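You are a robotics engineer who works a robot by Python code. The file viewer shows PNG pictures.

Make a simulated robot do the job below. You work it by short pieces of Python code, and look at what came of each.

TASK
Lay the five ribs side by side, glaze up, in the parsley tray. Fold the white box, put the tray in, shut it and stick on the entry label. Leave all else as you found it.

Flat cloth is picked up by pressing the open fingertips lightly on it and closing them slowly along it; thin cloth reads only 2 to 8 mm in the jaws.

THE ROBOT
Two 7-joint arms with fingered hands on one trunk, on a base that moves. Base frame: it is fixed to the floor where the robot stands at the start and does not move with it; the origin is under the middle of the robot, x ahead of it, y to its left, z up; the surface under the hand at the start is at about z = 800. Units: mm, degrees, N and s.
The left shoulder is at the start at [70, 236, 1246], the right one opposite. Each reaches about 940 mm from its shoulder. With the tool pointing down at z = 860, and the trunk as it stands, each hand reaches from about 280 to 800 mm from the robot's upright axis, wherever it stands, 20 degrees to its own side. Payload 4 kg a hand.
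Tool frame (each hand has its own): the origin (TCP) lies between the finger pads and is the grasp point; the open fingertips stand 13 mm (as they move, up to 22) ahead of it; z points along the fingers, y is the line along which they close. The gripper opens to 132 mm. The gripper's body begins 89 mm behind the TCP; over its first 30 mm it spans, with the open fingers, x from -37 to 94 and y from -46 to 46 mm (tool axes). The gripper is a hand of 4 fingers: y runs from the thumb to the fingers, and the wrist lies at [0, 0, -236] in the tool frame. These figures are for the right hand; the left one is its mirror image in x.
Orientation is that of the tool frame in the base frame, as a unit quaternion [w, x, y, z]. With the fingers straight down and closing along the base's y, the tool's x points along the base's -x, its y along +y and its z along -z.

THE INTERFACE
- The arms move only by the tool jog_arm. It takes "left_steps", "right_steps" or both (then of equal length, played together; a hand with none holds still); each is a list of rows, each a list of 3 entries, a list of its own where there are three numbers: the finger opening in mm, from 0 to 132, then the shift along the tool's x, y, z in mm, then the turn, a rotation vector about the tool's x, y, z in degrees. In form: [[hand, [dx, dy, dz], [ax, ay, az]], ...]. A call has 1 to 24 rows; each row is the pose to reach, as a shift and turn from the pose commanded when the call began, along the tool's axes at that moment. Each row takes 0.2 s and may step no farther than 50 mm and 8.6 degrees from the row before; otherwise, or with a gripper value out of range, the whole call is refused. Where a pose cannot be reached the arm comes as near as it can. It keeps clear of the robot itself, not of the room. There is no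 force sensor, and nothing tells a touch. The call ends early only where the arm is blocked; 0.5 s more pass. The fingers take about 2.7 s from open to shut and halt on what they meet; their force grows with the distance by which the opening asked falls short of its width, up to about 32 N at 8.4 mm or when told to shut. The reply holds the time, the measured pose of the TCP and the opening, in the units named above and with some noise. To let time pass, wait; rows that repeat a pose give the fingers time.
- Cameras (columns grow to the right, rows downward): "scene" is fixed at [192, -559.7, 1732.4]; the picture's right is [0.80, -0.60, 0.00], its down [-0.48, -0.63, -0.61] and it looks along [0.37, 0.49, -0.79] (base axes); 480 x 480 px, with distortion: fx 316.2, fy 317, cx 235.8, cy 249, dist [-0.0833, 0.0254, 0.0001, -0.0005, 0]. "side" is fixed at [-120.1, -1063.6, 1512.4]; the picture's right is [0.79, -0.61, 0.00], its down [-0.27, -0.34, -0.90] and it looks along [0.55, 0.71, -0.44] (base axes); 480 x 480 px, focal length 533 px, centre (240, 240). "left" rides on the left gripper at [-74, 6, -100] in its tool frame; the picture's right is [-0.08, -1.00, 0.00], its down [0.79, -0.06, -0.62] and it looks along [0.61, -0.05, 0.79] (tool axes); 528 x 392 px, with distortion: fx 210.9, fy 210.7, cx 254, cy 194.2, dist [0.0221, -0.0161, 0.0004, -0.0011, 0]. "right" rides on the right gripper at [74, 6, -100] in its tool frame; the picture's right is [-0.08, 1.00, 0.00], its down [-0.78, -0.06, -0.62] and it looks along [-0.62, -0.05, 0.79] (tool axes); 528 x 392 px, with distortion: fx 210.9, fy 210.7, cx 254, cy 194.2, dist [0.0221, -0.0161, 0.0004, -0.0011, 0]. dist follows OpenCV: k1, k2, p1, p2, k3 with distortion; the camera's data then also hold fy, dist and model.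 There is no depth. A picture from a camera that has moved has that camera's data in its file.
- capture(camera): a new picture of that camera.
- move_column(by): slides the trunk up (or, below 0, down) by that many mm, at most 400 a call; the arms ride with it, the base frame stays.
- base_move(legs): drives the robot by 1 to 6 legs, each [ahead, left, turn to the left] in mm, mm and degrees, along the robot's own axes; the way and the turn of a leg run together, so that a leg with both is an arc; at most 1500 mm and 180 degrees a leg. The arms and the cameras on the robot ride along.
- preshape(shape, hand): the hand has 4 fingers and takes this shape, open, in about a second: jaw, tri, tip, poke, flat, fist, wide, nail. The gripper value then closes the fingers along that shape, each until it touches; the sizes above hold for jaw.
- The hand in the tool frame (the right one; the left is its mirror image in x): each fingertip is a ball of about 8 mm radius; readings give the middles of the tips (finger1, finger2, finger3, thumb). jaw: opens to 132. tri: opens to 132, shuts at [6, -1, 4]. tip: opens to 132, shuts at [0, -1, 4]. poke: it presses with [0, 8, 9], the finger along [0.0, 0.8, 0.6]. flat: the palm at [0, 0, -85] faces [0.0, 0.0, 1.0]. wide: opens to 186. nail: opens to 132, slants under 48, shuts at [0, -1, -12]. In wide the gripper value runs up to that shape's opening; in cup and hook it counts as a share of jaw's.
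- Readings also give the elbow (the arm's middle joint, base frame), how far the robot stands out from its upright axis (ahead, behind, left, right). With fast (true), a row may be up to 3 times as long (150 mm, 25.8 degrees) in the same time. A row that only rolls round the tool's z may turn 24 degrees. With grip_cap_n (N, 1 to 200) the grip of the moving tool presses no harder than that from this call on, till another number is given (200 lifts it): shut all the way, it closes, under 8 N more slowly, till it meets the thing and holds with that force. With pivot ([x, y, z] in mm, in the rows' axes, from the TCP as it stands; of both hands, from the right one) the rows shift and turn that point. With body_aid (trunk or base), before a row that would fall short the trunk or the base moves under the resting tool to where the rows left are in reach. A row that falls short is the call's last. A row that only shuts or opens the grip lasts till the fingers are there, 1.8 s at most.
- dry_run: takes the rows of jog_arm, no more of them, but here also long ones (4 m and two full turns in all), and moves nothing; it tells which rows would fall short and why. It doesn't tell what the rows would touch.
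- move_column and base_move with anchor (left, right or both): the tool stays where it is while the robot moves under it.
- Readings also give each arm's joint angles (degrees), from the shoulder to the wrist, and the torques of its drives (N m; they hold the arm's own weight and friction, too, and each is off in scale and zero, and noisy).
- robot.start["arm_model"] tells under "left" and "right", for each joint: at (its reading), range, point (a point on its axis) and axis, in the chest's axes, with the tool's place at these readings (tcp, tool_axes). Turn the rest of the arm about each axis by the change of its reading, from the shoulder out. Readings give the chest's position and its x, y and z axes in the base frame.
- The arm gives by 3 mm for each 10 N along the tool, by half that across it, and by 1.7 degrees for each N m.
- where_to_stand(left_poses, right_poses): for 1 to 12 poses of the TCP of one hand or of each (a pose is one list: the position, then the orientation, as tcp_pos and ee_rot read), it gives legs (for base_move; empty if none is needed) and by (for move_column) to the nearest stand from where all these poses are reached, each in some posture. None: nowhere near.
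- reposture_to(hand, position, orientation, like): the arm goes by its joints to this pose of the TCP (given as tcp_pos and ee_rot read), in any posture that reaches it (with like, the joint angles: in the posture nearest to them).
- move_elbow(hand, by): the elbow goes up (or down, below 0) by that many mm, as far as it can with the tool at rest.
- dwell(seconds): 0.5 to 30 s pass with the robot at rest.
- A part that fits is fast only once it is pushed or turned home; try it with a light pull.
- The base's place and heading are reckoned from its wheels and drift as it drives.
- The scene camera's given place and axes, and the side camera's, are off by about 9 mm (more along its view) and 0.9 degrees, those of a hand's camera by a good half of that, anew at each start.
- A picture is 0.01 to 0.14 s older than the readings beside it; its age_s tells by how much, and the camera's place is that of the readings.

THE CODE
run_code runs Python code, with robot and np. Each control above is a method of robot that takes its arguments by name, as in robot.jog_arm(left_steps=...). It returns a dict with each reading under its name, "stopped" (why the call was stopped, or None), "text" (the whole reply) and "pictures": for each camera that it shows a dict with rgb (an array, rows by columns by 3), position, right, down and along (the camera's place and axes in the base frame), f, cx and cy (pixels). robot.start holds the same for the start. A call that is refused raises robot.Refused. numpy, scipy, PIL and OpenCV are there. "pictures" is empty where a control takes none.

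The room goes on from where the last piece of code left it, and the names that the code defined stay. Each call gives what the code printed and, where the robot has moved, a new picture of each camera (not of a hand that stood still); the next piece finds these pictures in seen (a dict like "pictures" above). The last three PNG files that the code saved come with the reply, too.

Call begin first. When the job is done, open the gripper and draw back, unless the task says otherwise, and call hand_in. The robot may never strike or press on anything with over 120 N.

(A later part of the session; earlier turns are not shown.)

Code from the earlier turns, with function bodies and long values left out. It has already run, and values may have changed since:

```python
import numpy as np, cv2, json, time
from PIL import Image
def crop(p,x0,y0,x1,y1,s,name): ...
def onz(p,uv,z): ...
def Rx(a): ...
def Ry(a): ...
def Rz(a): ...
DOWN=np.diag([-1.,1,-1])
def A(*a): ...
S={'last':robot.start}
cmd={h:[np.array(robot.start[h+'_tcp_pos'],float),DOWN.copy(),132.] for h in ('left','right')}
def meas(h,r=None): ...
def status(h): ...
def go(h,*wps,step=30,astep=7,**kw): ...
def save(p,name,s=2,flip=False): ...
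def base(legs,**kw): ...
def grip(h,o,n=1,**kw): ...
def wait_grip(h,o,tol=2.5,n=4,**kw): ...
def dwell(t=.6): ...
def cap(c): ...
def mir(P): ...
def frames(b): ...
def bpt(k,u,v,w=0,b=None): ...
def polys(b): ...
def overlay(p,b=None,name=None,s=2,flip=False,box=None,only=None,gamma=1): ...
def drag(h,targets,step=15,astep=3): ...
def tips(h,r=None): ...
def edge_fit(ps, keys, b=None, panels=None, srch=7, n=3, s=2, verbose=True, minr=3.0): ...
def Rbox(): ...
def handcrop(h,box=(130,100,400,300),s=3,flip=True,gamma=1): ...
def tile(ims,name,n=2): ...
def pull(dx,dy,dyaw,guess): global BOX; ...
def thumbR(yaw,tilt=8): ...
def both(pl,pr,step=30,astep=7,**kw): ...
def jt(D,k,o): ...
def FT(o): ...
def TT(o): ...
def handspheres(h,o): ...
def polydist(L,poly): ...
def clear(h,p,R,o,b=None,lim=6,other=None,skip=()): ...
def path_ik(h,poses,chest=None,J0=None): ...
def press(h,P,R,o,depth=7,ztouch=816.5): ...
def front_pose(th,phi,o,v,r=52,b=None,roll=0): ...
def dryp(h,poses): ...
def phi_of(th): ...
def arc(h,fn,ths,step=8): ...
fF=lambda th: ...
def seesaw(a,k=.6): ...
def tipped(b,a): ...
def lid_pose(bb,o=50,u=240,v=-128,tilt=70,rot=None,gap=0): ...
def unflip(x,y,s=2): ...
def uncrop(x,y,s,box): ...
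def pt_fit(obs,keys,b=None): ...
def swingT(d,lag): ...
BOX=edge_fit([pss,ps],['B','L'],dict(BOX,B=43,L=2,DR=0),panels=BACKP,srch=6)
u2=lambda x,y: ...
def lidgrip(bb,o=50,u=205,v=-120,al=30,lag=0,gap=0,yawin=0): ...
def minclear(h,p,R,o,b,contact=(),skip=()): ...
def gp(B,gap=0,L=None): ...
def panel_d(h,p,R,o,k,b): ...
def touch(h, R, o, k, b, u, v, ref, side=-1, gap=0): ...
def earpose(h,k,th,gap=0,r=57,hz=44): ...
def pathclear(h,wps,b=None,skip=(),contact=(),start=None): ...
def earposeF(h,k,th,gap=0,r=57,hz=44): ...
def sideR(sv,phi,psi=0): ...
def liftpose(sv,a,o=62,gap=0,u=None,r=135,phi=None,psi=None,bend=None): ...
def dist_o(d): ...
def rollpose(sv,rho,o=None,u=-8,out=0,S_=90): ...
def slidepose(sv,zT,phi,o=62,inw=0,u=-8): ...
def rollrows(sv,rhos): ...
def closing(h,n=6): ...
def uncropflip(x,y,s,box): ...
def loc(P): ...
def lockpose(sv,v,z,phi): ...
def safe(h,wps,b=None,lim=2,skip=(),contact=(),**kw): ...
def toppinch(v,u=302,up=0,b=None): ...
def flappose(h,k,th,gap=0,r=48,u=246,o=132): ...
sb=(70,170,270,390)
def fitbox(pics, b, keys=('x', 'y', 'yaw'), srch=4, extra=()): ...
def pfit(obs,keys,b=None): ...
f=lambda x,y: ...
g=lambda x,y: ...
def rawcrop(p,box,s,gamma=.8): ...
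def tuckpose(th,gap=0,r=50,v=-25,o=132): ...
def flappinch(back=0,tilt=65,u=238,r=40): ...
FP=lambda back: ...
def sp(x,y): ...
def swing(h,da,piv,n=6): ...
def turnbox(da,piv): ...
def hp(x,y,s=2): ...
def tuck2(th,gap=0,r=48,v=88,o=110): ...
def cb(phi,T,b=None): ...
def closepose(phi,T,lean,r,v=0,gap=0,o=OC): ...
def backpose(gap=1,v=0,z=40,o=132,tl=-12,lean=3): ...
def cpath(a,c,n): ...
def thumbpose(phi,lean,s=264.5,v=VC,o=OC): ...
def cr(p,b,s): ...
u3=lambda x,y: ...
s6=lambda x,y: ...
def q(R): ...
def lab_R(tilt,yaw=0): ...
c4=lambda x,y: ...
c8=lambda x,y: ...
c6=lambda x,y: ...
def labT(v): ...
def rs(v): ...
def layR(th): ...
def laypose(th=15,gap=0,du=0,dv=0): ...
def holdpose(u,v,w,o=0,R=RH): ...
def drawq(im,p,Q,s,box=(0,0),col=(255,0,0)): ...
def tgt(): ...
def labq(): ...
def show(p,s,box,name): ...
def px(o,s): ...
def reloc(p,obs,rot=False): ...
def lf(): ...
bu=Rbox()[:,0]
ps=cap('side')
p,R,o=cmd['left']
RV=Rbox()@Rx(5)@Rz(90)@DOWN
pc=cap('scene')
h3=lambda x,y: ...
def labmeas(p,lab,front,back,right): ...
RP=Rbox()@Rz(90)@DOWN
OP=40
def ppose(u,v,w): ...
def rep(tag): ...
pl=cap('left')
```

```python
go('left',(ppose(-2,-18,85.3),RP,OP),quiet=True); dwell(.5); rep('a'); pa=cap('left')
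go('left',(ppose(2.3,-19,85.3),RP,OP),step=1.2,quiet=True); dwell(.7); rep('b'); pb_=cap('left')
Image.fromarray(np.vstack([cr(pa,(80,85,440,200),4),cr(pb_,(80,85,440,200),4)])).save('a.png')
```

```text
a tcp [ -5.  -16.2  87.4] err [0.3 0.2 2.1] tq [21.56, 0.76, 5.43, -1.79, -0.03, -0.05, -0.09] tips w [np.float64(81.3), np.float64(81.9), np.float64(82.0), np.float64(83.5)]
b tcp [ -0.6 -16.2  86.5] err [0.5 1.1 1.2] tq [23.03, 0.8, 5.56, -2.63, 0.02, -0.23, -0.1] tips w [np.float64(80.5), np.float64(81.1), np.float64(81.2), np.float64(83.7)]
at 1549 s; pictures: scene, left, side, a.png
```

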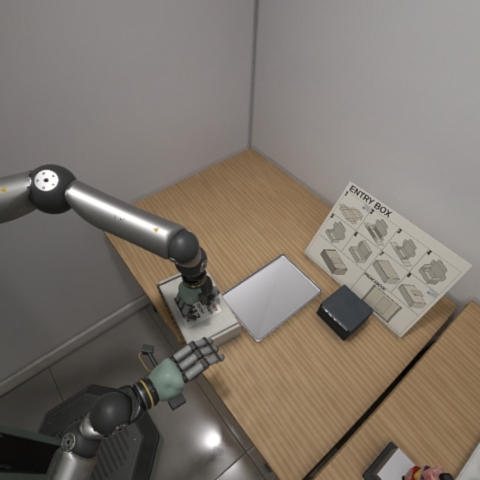

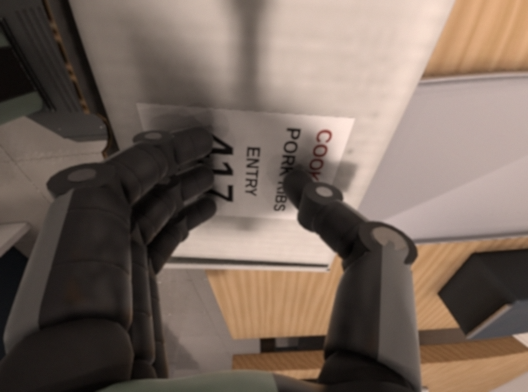

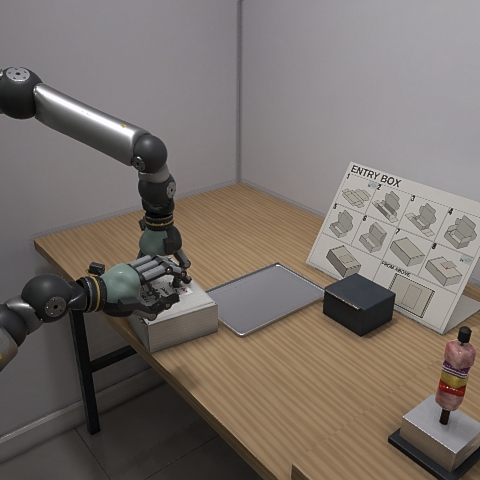

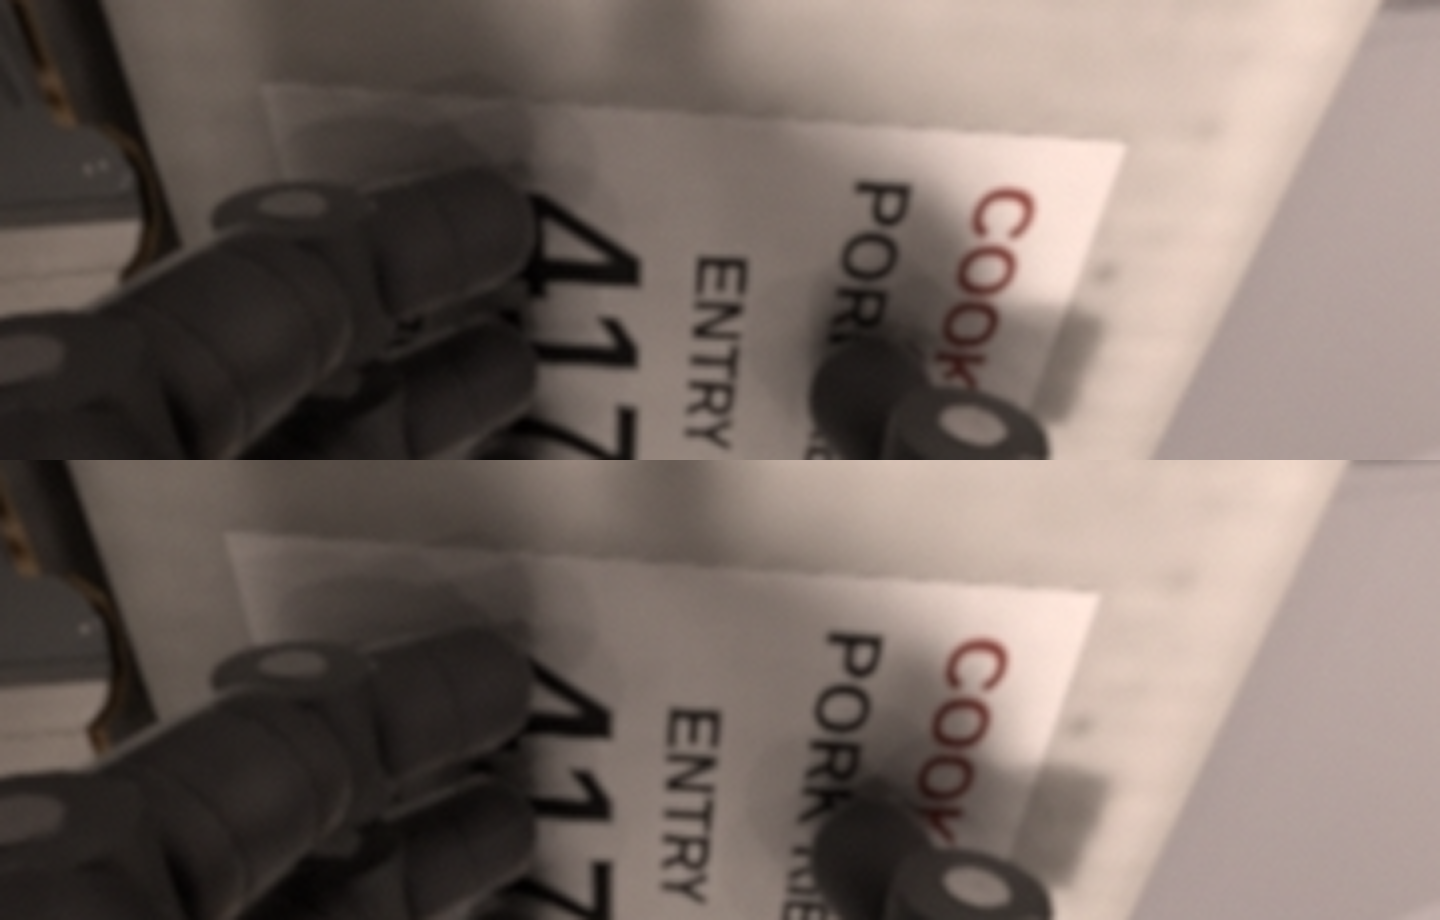

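```python
go('left',(cmd['left'][0]+A(0,0,12),RP,OP),step=5,quiet=True)
RQ=Rbox()@Ry(-6)@Rz(90)@DOWN; OQ=20
def fpose(u,v,w): return bpt('base',u,v,w)-RQ@FT(OQ)
go('left',(fpose(0,-16,97),RQ,OQ),step=10,quiet=True); dwell(.8); rep('free')
for u in (-2,21,44,-25,-47):
    w0=73.8+u*0.022+8
    go('left',(fpose(u,-16,w0+12),RQ,OQ),step=12,quiet=True)
    go('left',(fpose(u,-16,w0+1),RQ,OQ),(fpose(u,-16,w0-2.5),RQ,OQ),(fpose(u,-16,w0-5.5),RQ,OQ),step=4,quiet=True); dwell(1.5); rep(u)
    if u==44: pa=cap('left')
    if u==-47: pb_=cap('left'); ps=cap('side')
    go('left',(fpose(u,-16,w0+12),RQ,OQ),step=6,quiet=True)
Image.fromarray(np.vstack([cr(pa,(40,70,480,290),3),cr(pb_,(40,70,480,290),3)])).save('a.png'); crop(ps,100,235,230,360,8,'b.png')
```

```text
Traceback (most recent call last):
  File "code225", line 4, in <module>
    go('left',(fpose(0,-16,97),RQ,OQ),step=10,quiet=True); dwell(.8); rep('free')
               ~~~~~^^^^^^^^^^
  File "code225", line 3, in fpose
    def fpose(u,v,w): return bpt('base',u,v,w)-RQ@FT(OQ)
                                                  ~~^^^^
  File "code70", line 10, in FT
    def FT(o): return jt(FJ,'tip',o)
                      ~~^^^^^^^^^^^^
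  File "code70", line 9, in jt
    def jt(D,k,o): a=np.array(D[k]); return A(0,np.interp(o,OP,a[:,0]),np.interp(o,OP,a[:,1]))
                                                ~~~~~~~~~^^^^^^^^^^^^^
ValueError: object of too small depth for desired array
at 1550 s; pictures: scene, left, side
```

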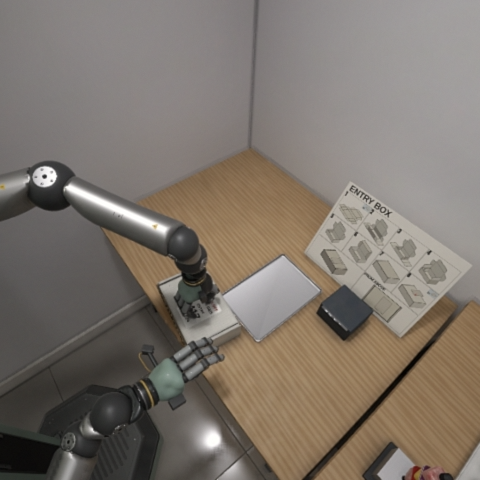

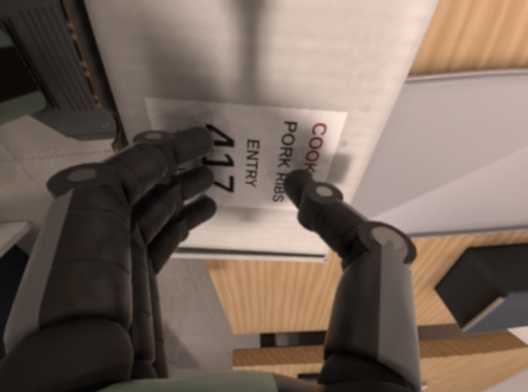

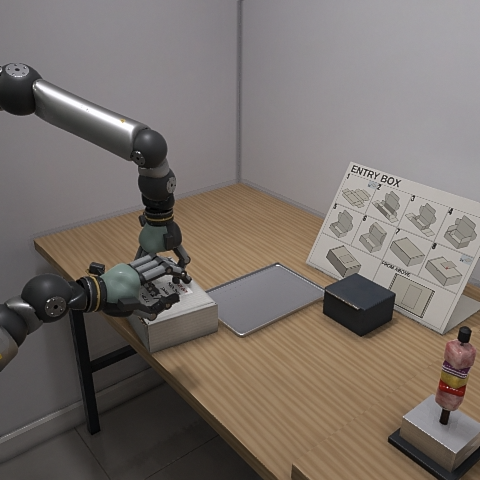

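```python
OP=[4,30,70,120,132,160,186]
print(FT(14),FT(OQ))
go('left',(fpose(0,-16,97),RQ,OQ),step=10,quiet=True); dwell(.8); rep('free')
for u in (-2,21,44,-25,-47):
    w0=73.8+u*0.022+8
    go('left',(fpose(u,-16,w0+12),RQ,OQ),step=12,quiet=True)
    go('left',(fpose(u,-16,w0+1),RQ,OQ),(fpose(u,-16,w0-2.5),RQ,OQ),(fpose(u,-16,w0-5.5),RQ,OQ),step=4,quiet=True); dwell(1.5); rep(u)
    if u==44: pa=cap('left')
    if u==-47: pb_=cap('left'); ps=cap('side')
    go('left',(fpose(u,-16,w0+12),RQ,OQ),step=6,quiet=True)
Image.fromarray(np.vstack([cr(pa,(40,70,480,290),3),cr(pb_,(40,70,480,290),3)])).save('a.png'); crop(ps,100,235,230,360,8,'b.png')
```

```text
[ 0.         15.5         5.51538462] [ 0.         18.2         5.28461538]
free tcp [ 17.8 -12.9 105.3] err [0.7 3.1 1.1] tq [24.12, 0.51, 6.68, -2.54, -0.03, -0.19, -0.11] tips w [np.float64(98.9), np.float64(98.8), np.float64(98.6), np.float64(104.3)]
-2 tcp [ 16.2 -15.   88.3] err [0.8 0.9 4.9] tq [19.62, 0.55, 4.41, -1.78, 0.31, -0.3, -0.11] tips w [np.float64(81.7), np.float64(81.9), np.float64(81.0), np.float64(87.5)]
21 tcp [ 39.4 -13.4  87.9] err [1.2 2.5 4. ] tq [20.24, 0.77, 3.91, -2.35, 0.18, -0.37, -0.09] tips w [np.float64(81.2), np.float64(80.9), np.float64(80.6), np.float64(87.1)]
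44 tcp [ 62.6 -15.4  89. ] err [1.1 0.4 4.6] tq [19.56, 0.33, 3.21, -1.86, 0.01, 0.02, -0.1] tips w [np.float64(82.2), np.float64(82.3), np.float64(82.0), np.float64(88.2)]
-25 tcp [ -7.5 -15.5  88. ] err [-0.   0.5  5.1] tq [19.4, 0.09, 5.14, -1.35, 0.3, -0.28, -0.11] tips w [np.float64(81.0), np.float64(81.2), np.float64(80.8), np.float64(87.2)]
-47 tcp [-29.8 -15.3  88. ] err [-0.2  0.8  5.6] tq [19.11, 0.22, 5.24, -1.28, 0.07, -0.25, -0.1] tips w [np.float64(80.4), np.float64(80.1), np.float64(80.0), np.float64(87.2)]
at 1577 s; pictures: scene, left, side, a.png, b.png
```

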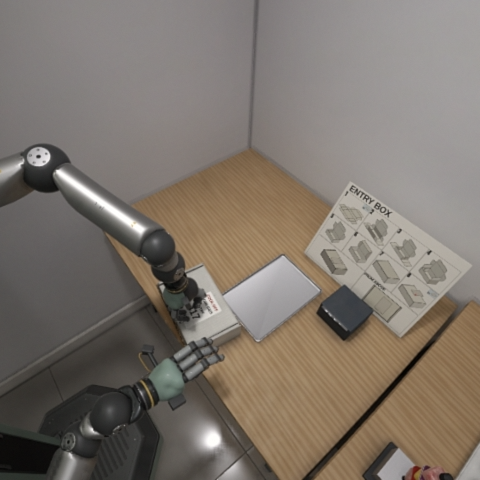

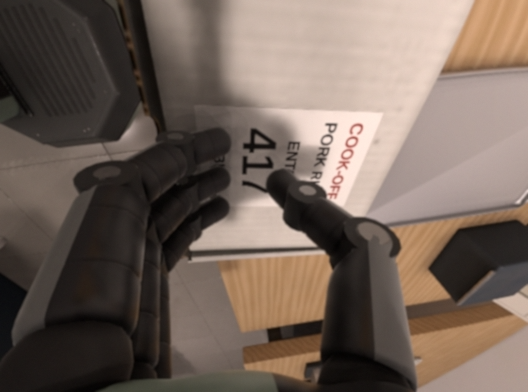

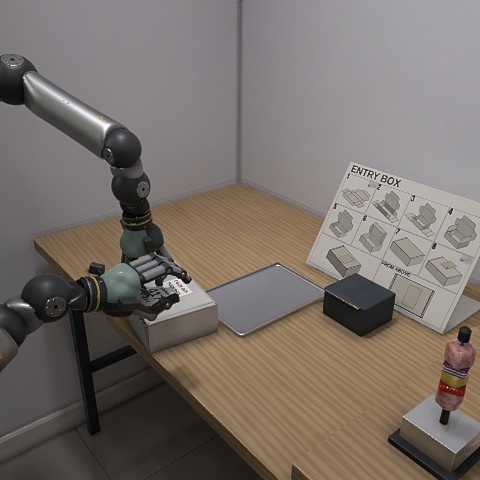

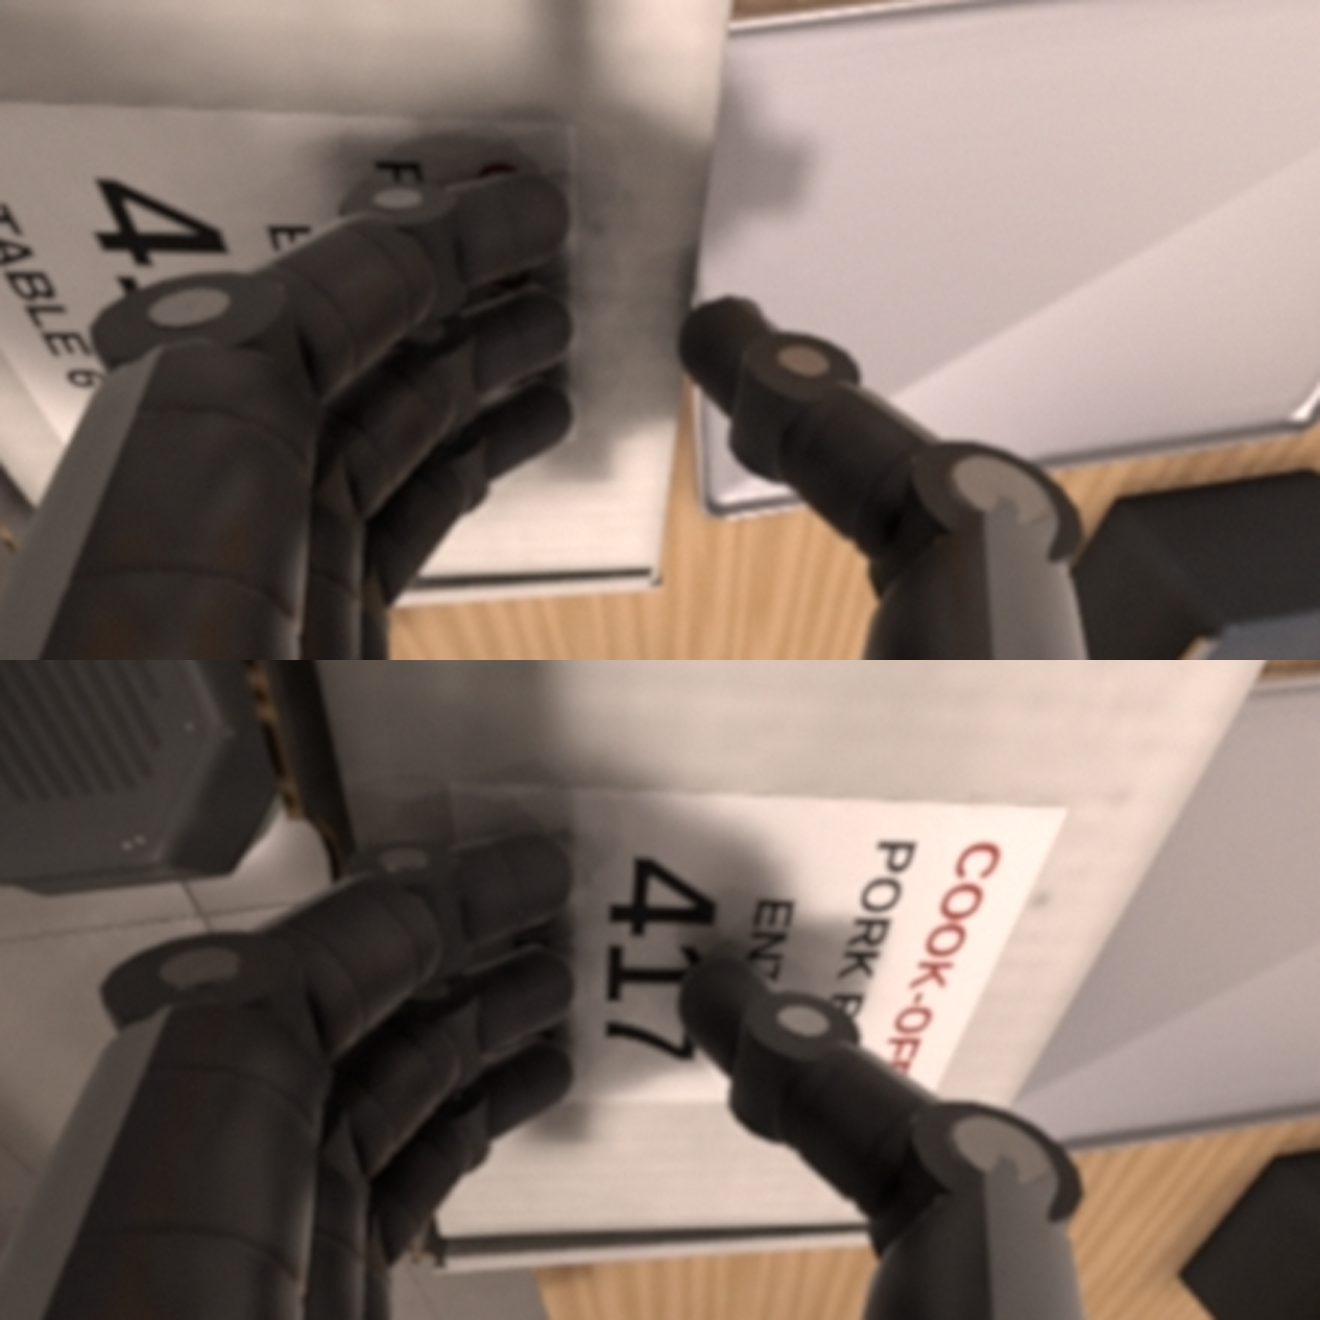

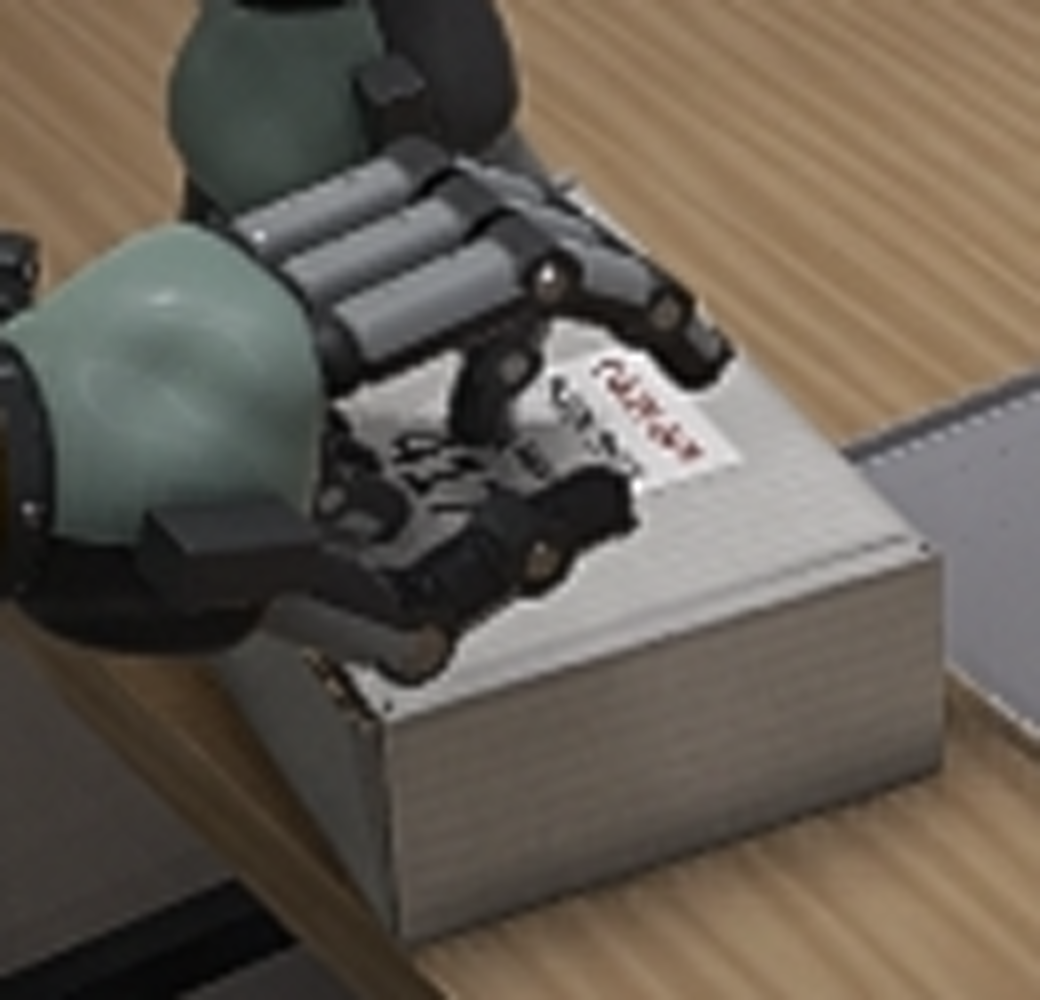

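```python
for u in (-36,36,0):
    w0=73.8+u*0.022+8
    go('left',(fpose(u,-16,w0+12),RQ,OQ),step=12,quiet=True)
    go('left',(fpose(u,-16,w0),RQ,OQ),(fpose(u,-16,w0-5),RQ,OQ),(fpose(u,-16,w0-9),RQ,OQ),step=4,quiet=True); dwell(2); rep(u)
    go('left',(fpose(u,-16,w0+12),RQ,OQ),step=6,quiet=True)
go('left',(bpt('base',0,0,130),RP,132),(bpt('base',3,50,200),RV,132),step=15); dwell(2)
pl=cap('left'); save(pl,'a.png',3)
RS=Rbox()@Ry(-25)@DOWN
def spose(gap,z=38):
    return bpt('base',0,-125-8-gap,z)-RS@FT(132)
pS=spose(15); print(pS,clear('right',pS,RS,132,lim=25))
wr=[(pS+A(0,-20,130),RS,132),(pS,RS,132)]
dryp('right',[w[:2] for w in wr]+[(spose(-100),RS)]); print(pathclear('right',wr))
```

```text
-36 tcp [-18.2 -15.9  87.5] err [0.3 0.1 8.3] tq [15.43, 0.12, 3.89, -0.38, 0.54, -0.02, -0.05] tips w [np.float64(80.4), np.float64(80.3), np.float64(80.7), np.float64(86.7)]
36 tcp [ 53.8 -15.8  89.6] err [0.3 0.1 8.8] tq [16.32, 0.19, 2.0, -1.83, 0.33, -0.52, -0.07] tips w [np.float64(82.9), np.float64(82.6), np.float64(83.0), np.float64(88.8)]
0 tcp [ 18.6 -17.6  87.2] err [ 0.8 -1.7  7.2] tq [16.4, 0.16, 3.61, -0.77, 0.63, -0.26, -0.1] tips w [np.float64(80.4), np.float64(80.3), np.float64(80.4), np.float64(86.4)]
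left t 1597.1 pos [ 385.   -89.  1002.1] err [1.  0.6 0.1] rot err [-0.1  0.  -0.1] open 130.6 J [104.9, -0.1, -119.8, 65.9, -72.7, 22.9, -33.1] elbow [182.4, 83.8, 1387.8]
[ 341.33495867 -358.26465764  844.53153894] {'DR': ('f1tip', 24.3), 'EFR': ('f1tip', 17.5), 'EBR': ('f3tip', 17.5), 'SR': ('f1tip', 14.0), 'PR': ('f3dist', 19.4), 'IR': ('f1tip', 23.0), 'table': ('f1tip', 22.3)}
every row is in reach
((14.0, 'SR', 'f1tip'), 37, 38, 'ik', np.float64(0.001), 'elbow y', -529)
at 1599 s; pictures: scene, left, side, a.png
```

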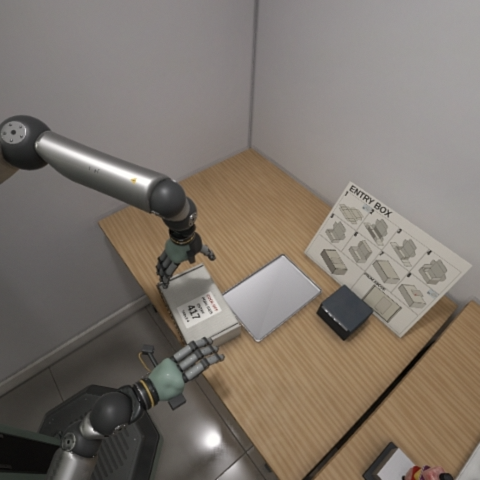

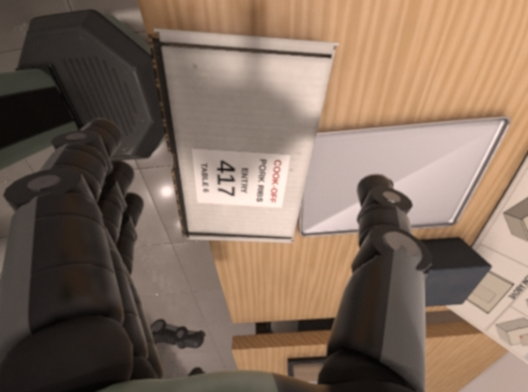

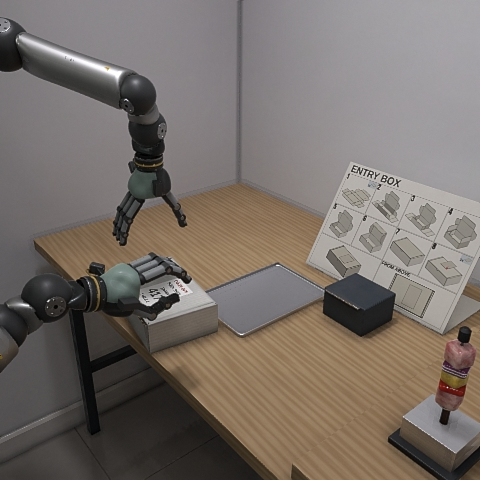

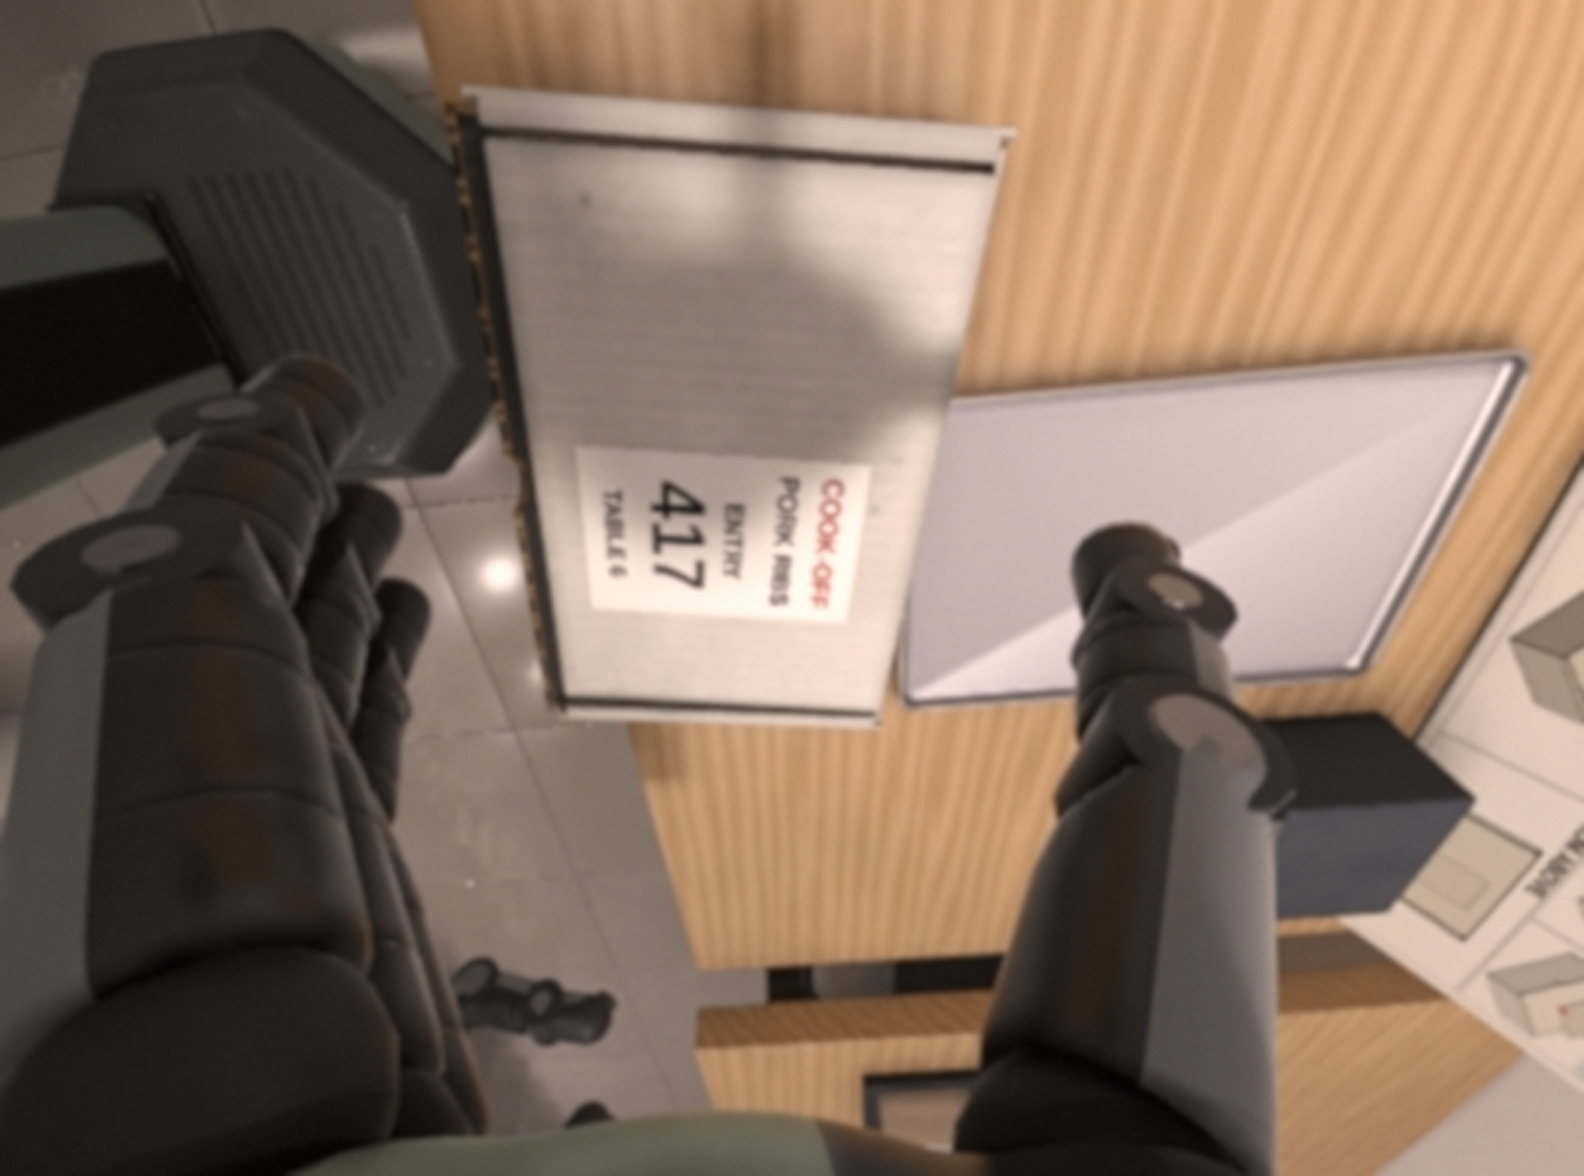

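```python
go('left',(A(420,110,1020),RV,132))
safe('right',wr,lim=8,step=20)
bv=Rbox()@Rz(1.5)@A(0,1,0)
p0=spose(2)
go('right',(p0,RS,132),step=4,quiet=True)
go('right',(p0+bv*45,RS,132),step=4); dwell(.5)
pc=cap('scene'); ps=cap('side'); b=dict(BOX); b['x']+=float(bv[0]*42); b['y']+=float(bv[1]*42)
overlay(pc,b,'a.png',5,box=(120,200,320,400)); overlay(ps,b,'b.png',5,box=sb)
```

```text
left t 1601.5 pos [ 417.8  109.3 1020.6] err [-2.2 -0.7  0.6] rot err [ 0.   0.  -0.1] open 131.1 J [109.2, 20.2, -127.0, 70.4, -70.6, 22.7, -50.0] elbow [162.7, 205.2, 1410.1]
right t 1606.3 pos [ 340.5 -359.1  846.6] err [-0.8 -0.8  2.1] rot err [-0.   0.2  0.2] open 131.5 J [64.9, 47.2, -89.3, 103.0, -60.2, -41.5, 53.0] elbow [79.0, -593.9, 1208.9]
right t 1610.0 pos [ 348.4 -301.4  845.7] err [ 0.2 -0.7  1.2] rot err [0.1 0.2 0.2] open 131.6 J [64.9, 37.9, -88.1, 98.8, -65.6, -43.8, 59.2] elbow [108.0, -549.9, 1194.9]
at 1611 s; pictures: scene, right, left, side, a.png, b.png
```

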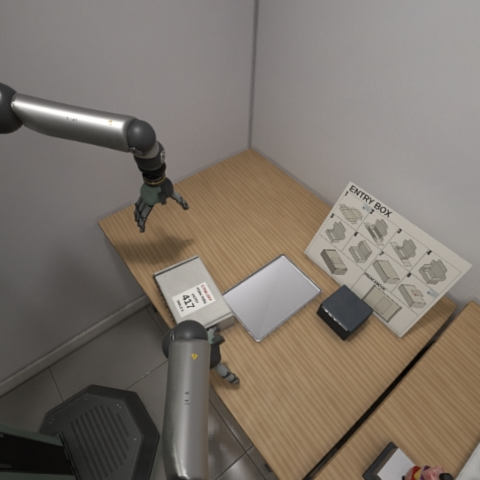

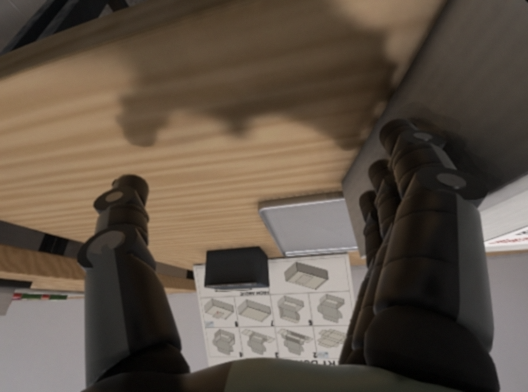

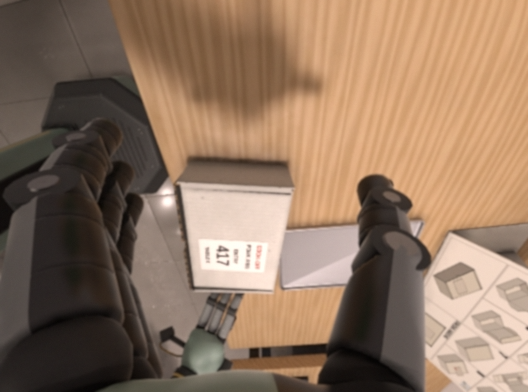

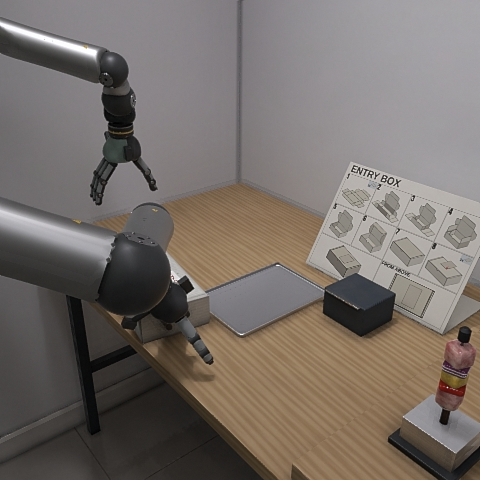

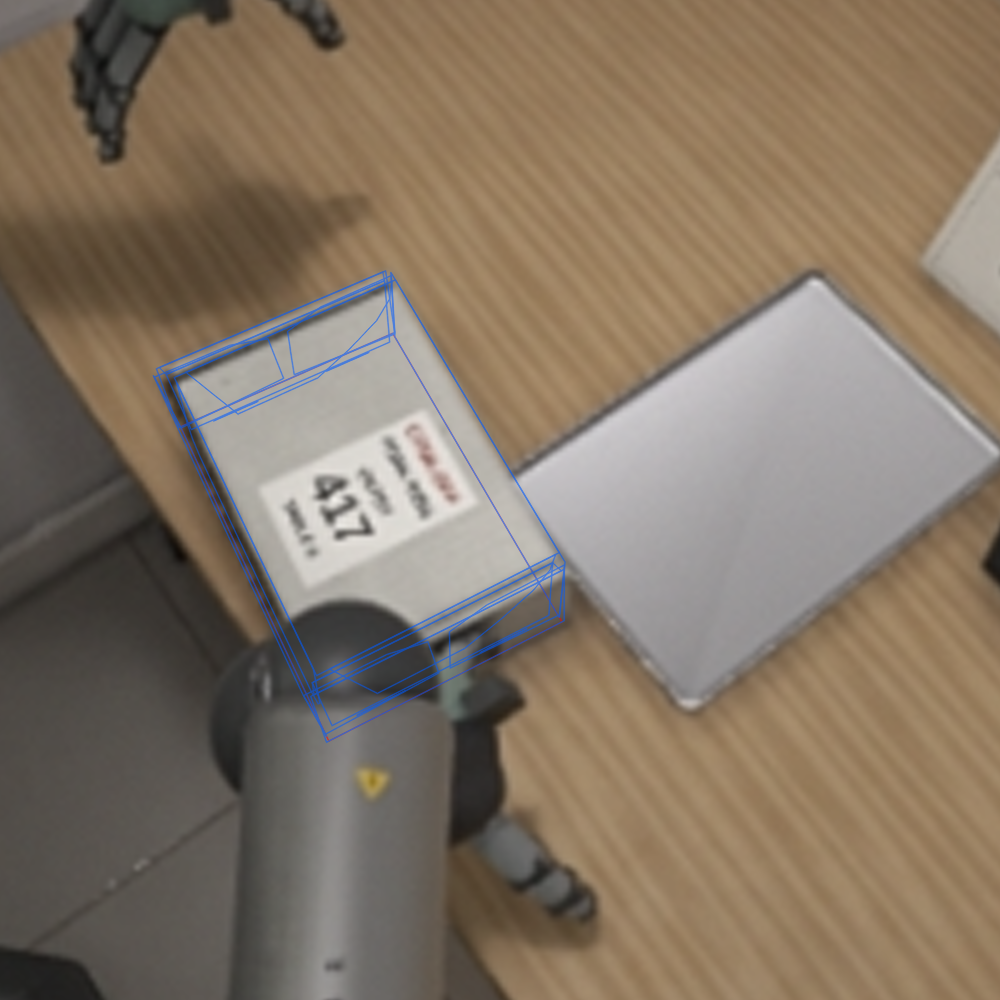

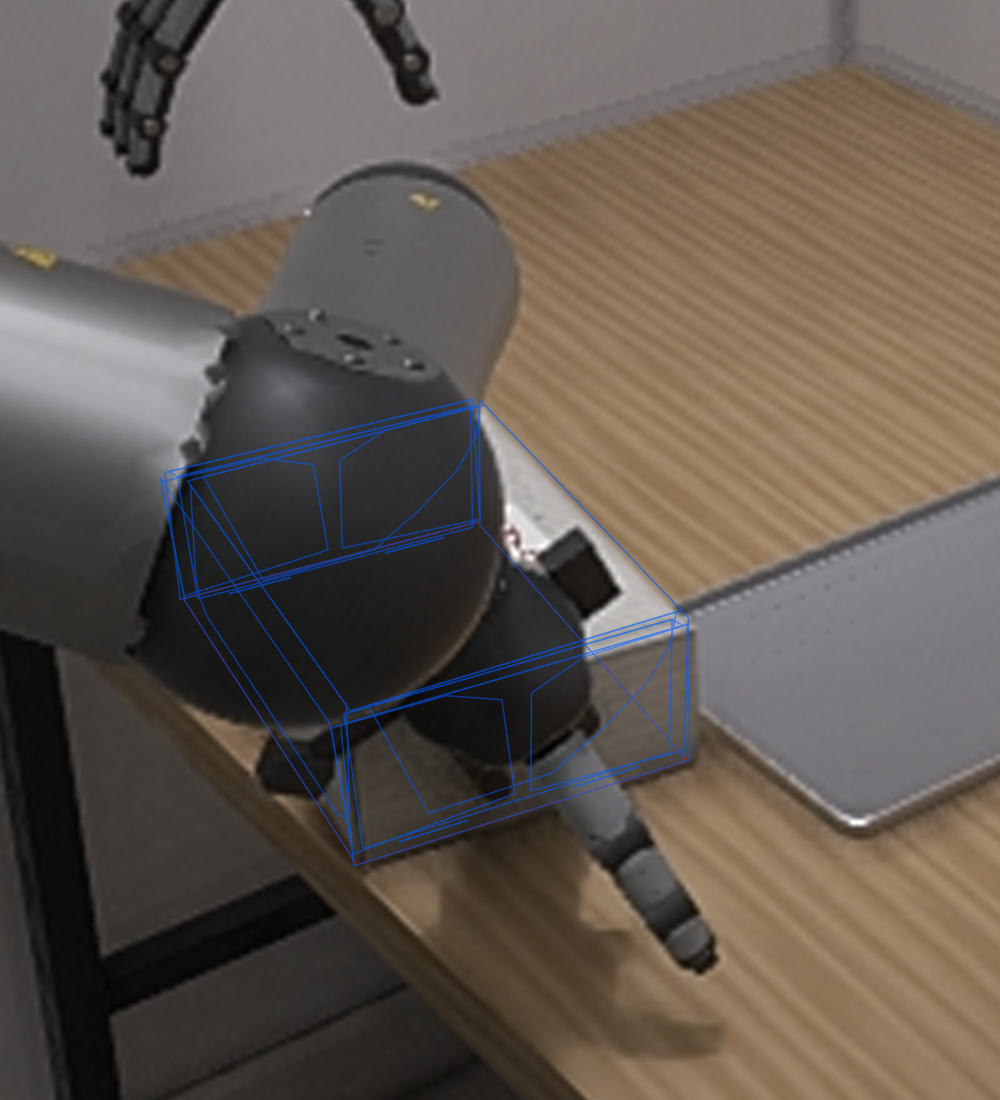

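```python
go('right',(p0+bv*160,RS,132),step=6); dwell(.5)
BOX['x']+=float(bv[0]*157); BOX['y']+=float(bv[1]*157)
p=cmd['right'][0]
go('right',(p-bv*20,RS,132),(p-bv*60+A(-20,0,110),RS,132),(A(330,-400,1010),RS,132),step=20); dwell(.5)
pc=cap('scene'); ps=cap('side'); pl=cap('left')
overlay(pc,BOX,'a.png',5,box=(100,170,300,370)); crop(ps,40,180,260,350,5,'b.png'); save(pl,'c.png',2)
```

```text
right t 1615.0 pos [ 360.6 -185.4  844.3] err [-0.5  1.  -0.2] rot err [-0.   0.2  0.2] open 131.6 J [65.4, 19.2, -87.6, 86.5, -72.2, -46.3, 67.5] elbow [151.9, -442.9, 1179.6]
right t 1619.3 pos [ 331.8 -399.7 1009.7] err [ 1.8  0.3 -0.3] rot err [0.1 0.2 0.2] open 131.2 J [99.6, 55.1, -106.1, 118.4, -71.5, -22.5, 69.0] elbow [69.8, -626.9, 1352.7]
at 1620 s; pictures: scene, right, side, a.png, b.png, c.png
```

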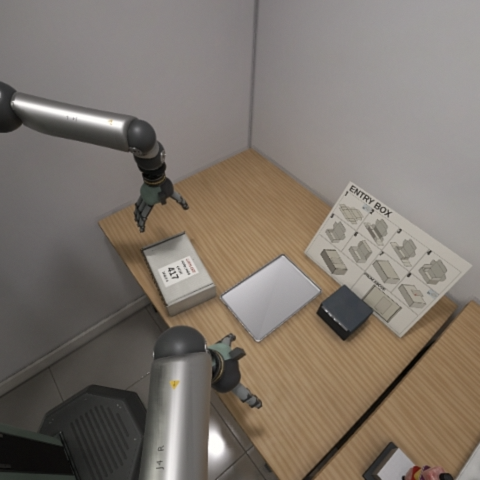

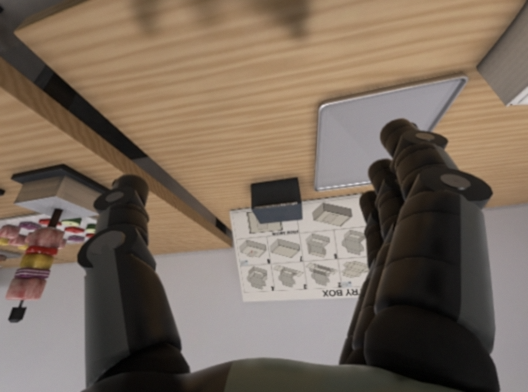

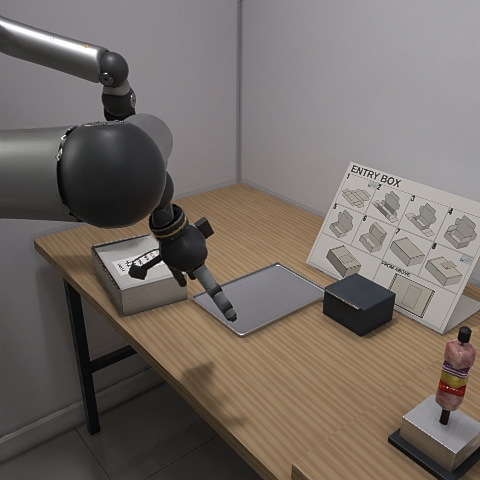

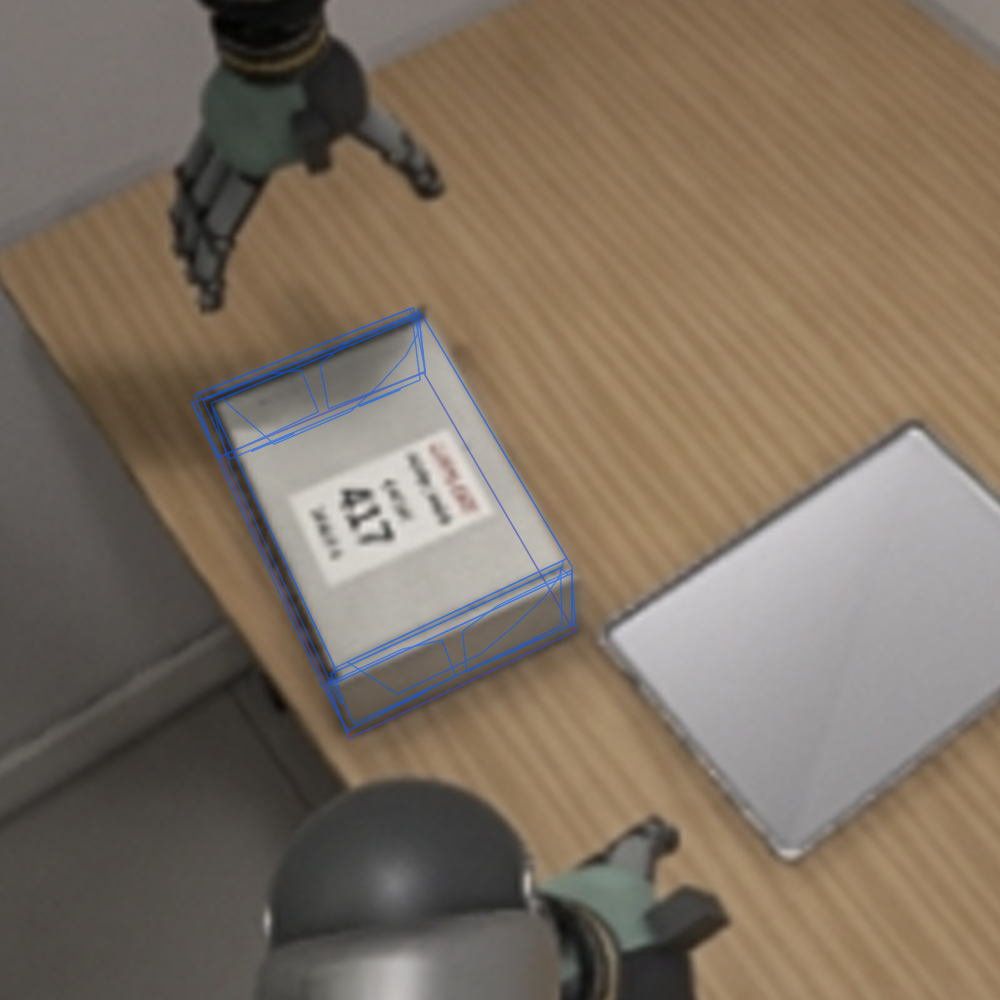

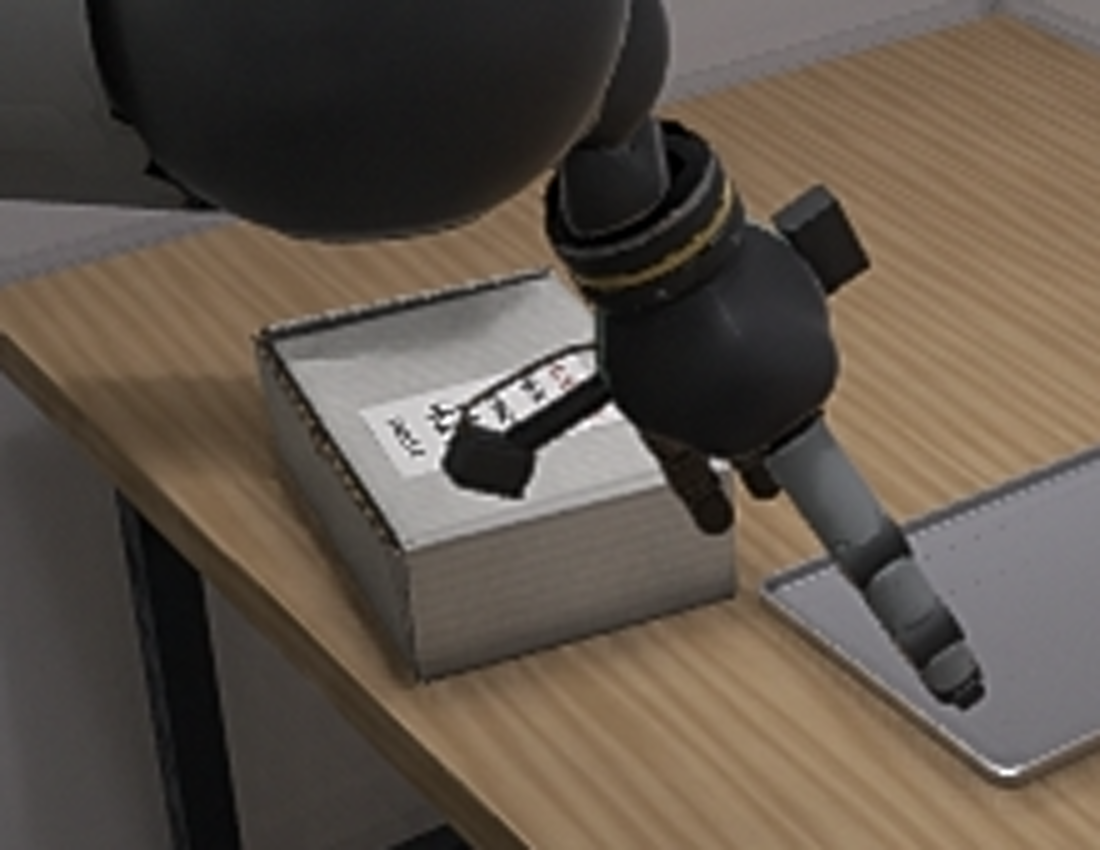

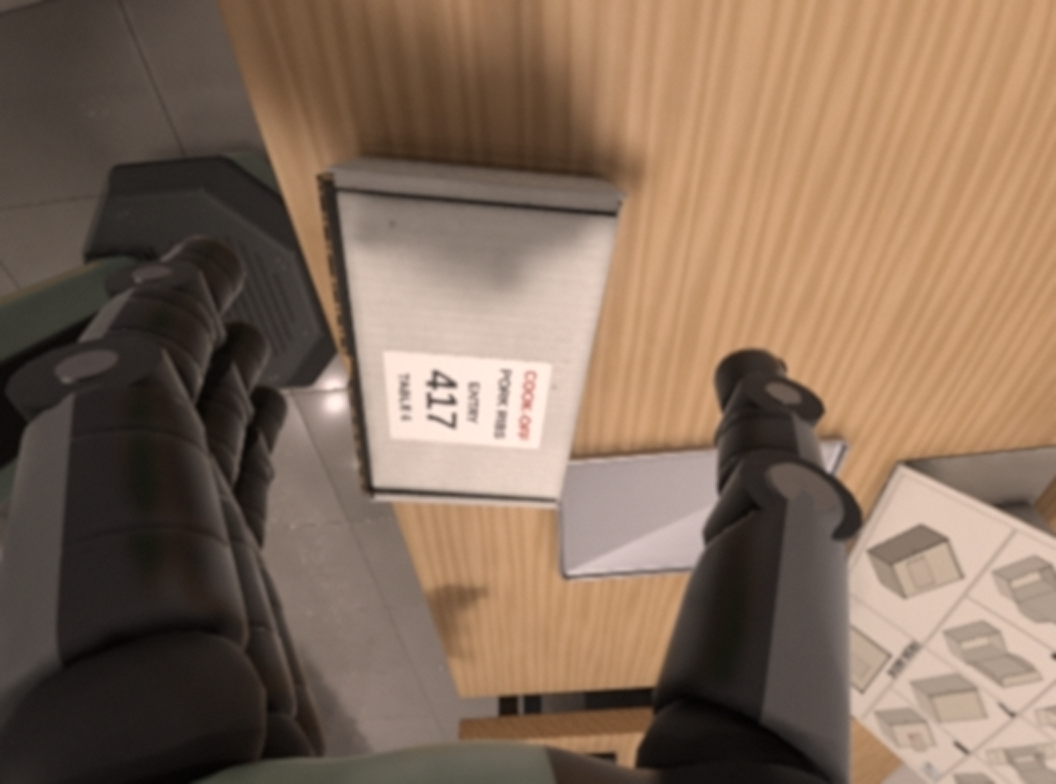

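```python
go('left',(A(400,110,1090),RV,132)); go('right',(A(400,-420,1090),Ry(-20)@DOWN,132))
base([[-130,0,0]])
pa=cap('side'); dwell(20); ps=cap('side'); pc=cap('scene')
Image.fromarray(np.hstack([cr(pa,(80,220,200,330),6),cr(ps,(80,220,200,330),6)])).save('a.png')
s0=robot.start['pictures']
Image.fromarray(np.vstack([np.hstack([cr(s0['side'],(0,130,480,480),1.6),cr(ps,(0,130,480,480),1.6)]),np.hstack([cr(s0['scene'],(0,130,480,480),1.6),cr(pc,(0,130,480,480),1.6)])])).save('b.png')
status('left');status('right')
```

```text
left t 1621.2 pos [ 399.2  110.2 1091.3] err [-0.8  0.2  1.3] rot err [ 0.2 -0.2 -0. ] open 131.1 J [116.7, 23.4, -124.4, 77.1, -76.6, 24.7, -49.4] elbow [142.2, 227.5, 1454.9]
right t 1622.5 pos [ 402.2 -421.3 1089.9] err [ 2.2 -1.3 -0.1] rot err [ 0.   0.2 -0.1] open 131.2 J [109.7, 50.2, -105.8, 99.2, -74.2, -2.9, 49.0] elbow [78.7, -607.5, 1393.0]
[] None [-358.6, -124.0, 0.4] [716.0, 288.0, 434.0, 561.0]
left t 1644.4 pos [ 262.9  111.6 1091.6] err [ 0.5  0.  -0.1] rot err [0. 0. 0.] open 131.1 J [117.1, 23.5, -124.4, 77.1, -76.9, 24.9, -49.5] elbow [5.0, 225.5, 1453.0]
right t 1644.4 pos [ 266.7 -418.9 1088.3] err [ 0.5  0.2 -0.2] rot err [0. 0. 0.] open 131.2 J [109.6, 50.2, -105.8, 99.2, -74.2, -2.9, 49.1] elbow [-56.3, -607.3, 1394.3]
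at 1644 s; pictures: scene, right, left, side, a.png, b.png
```

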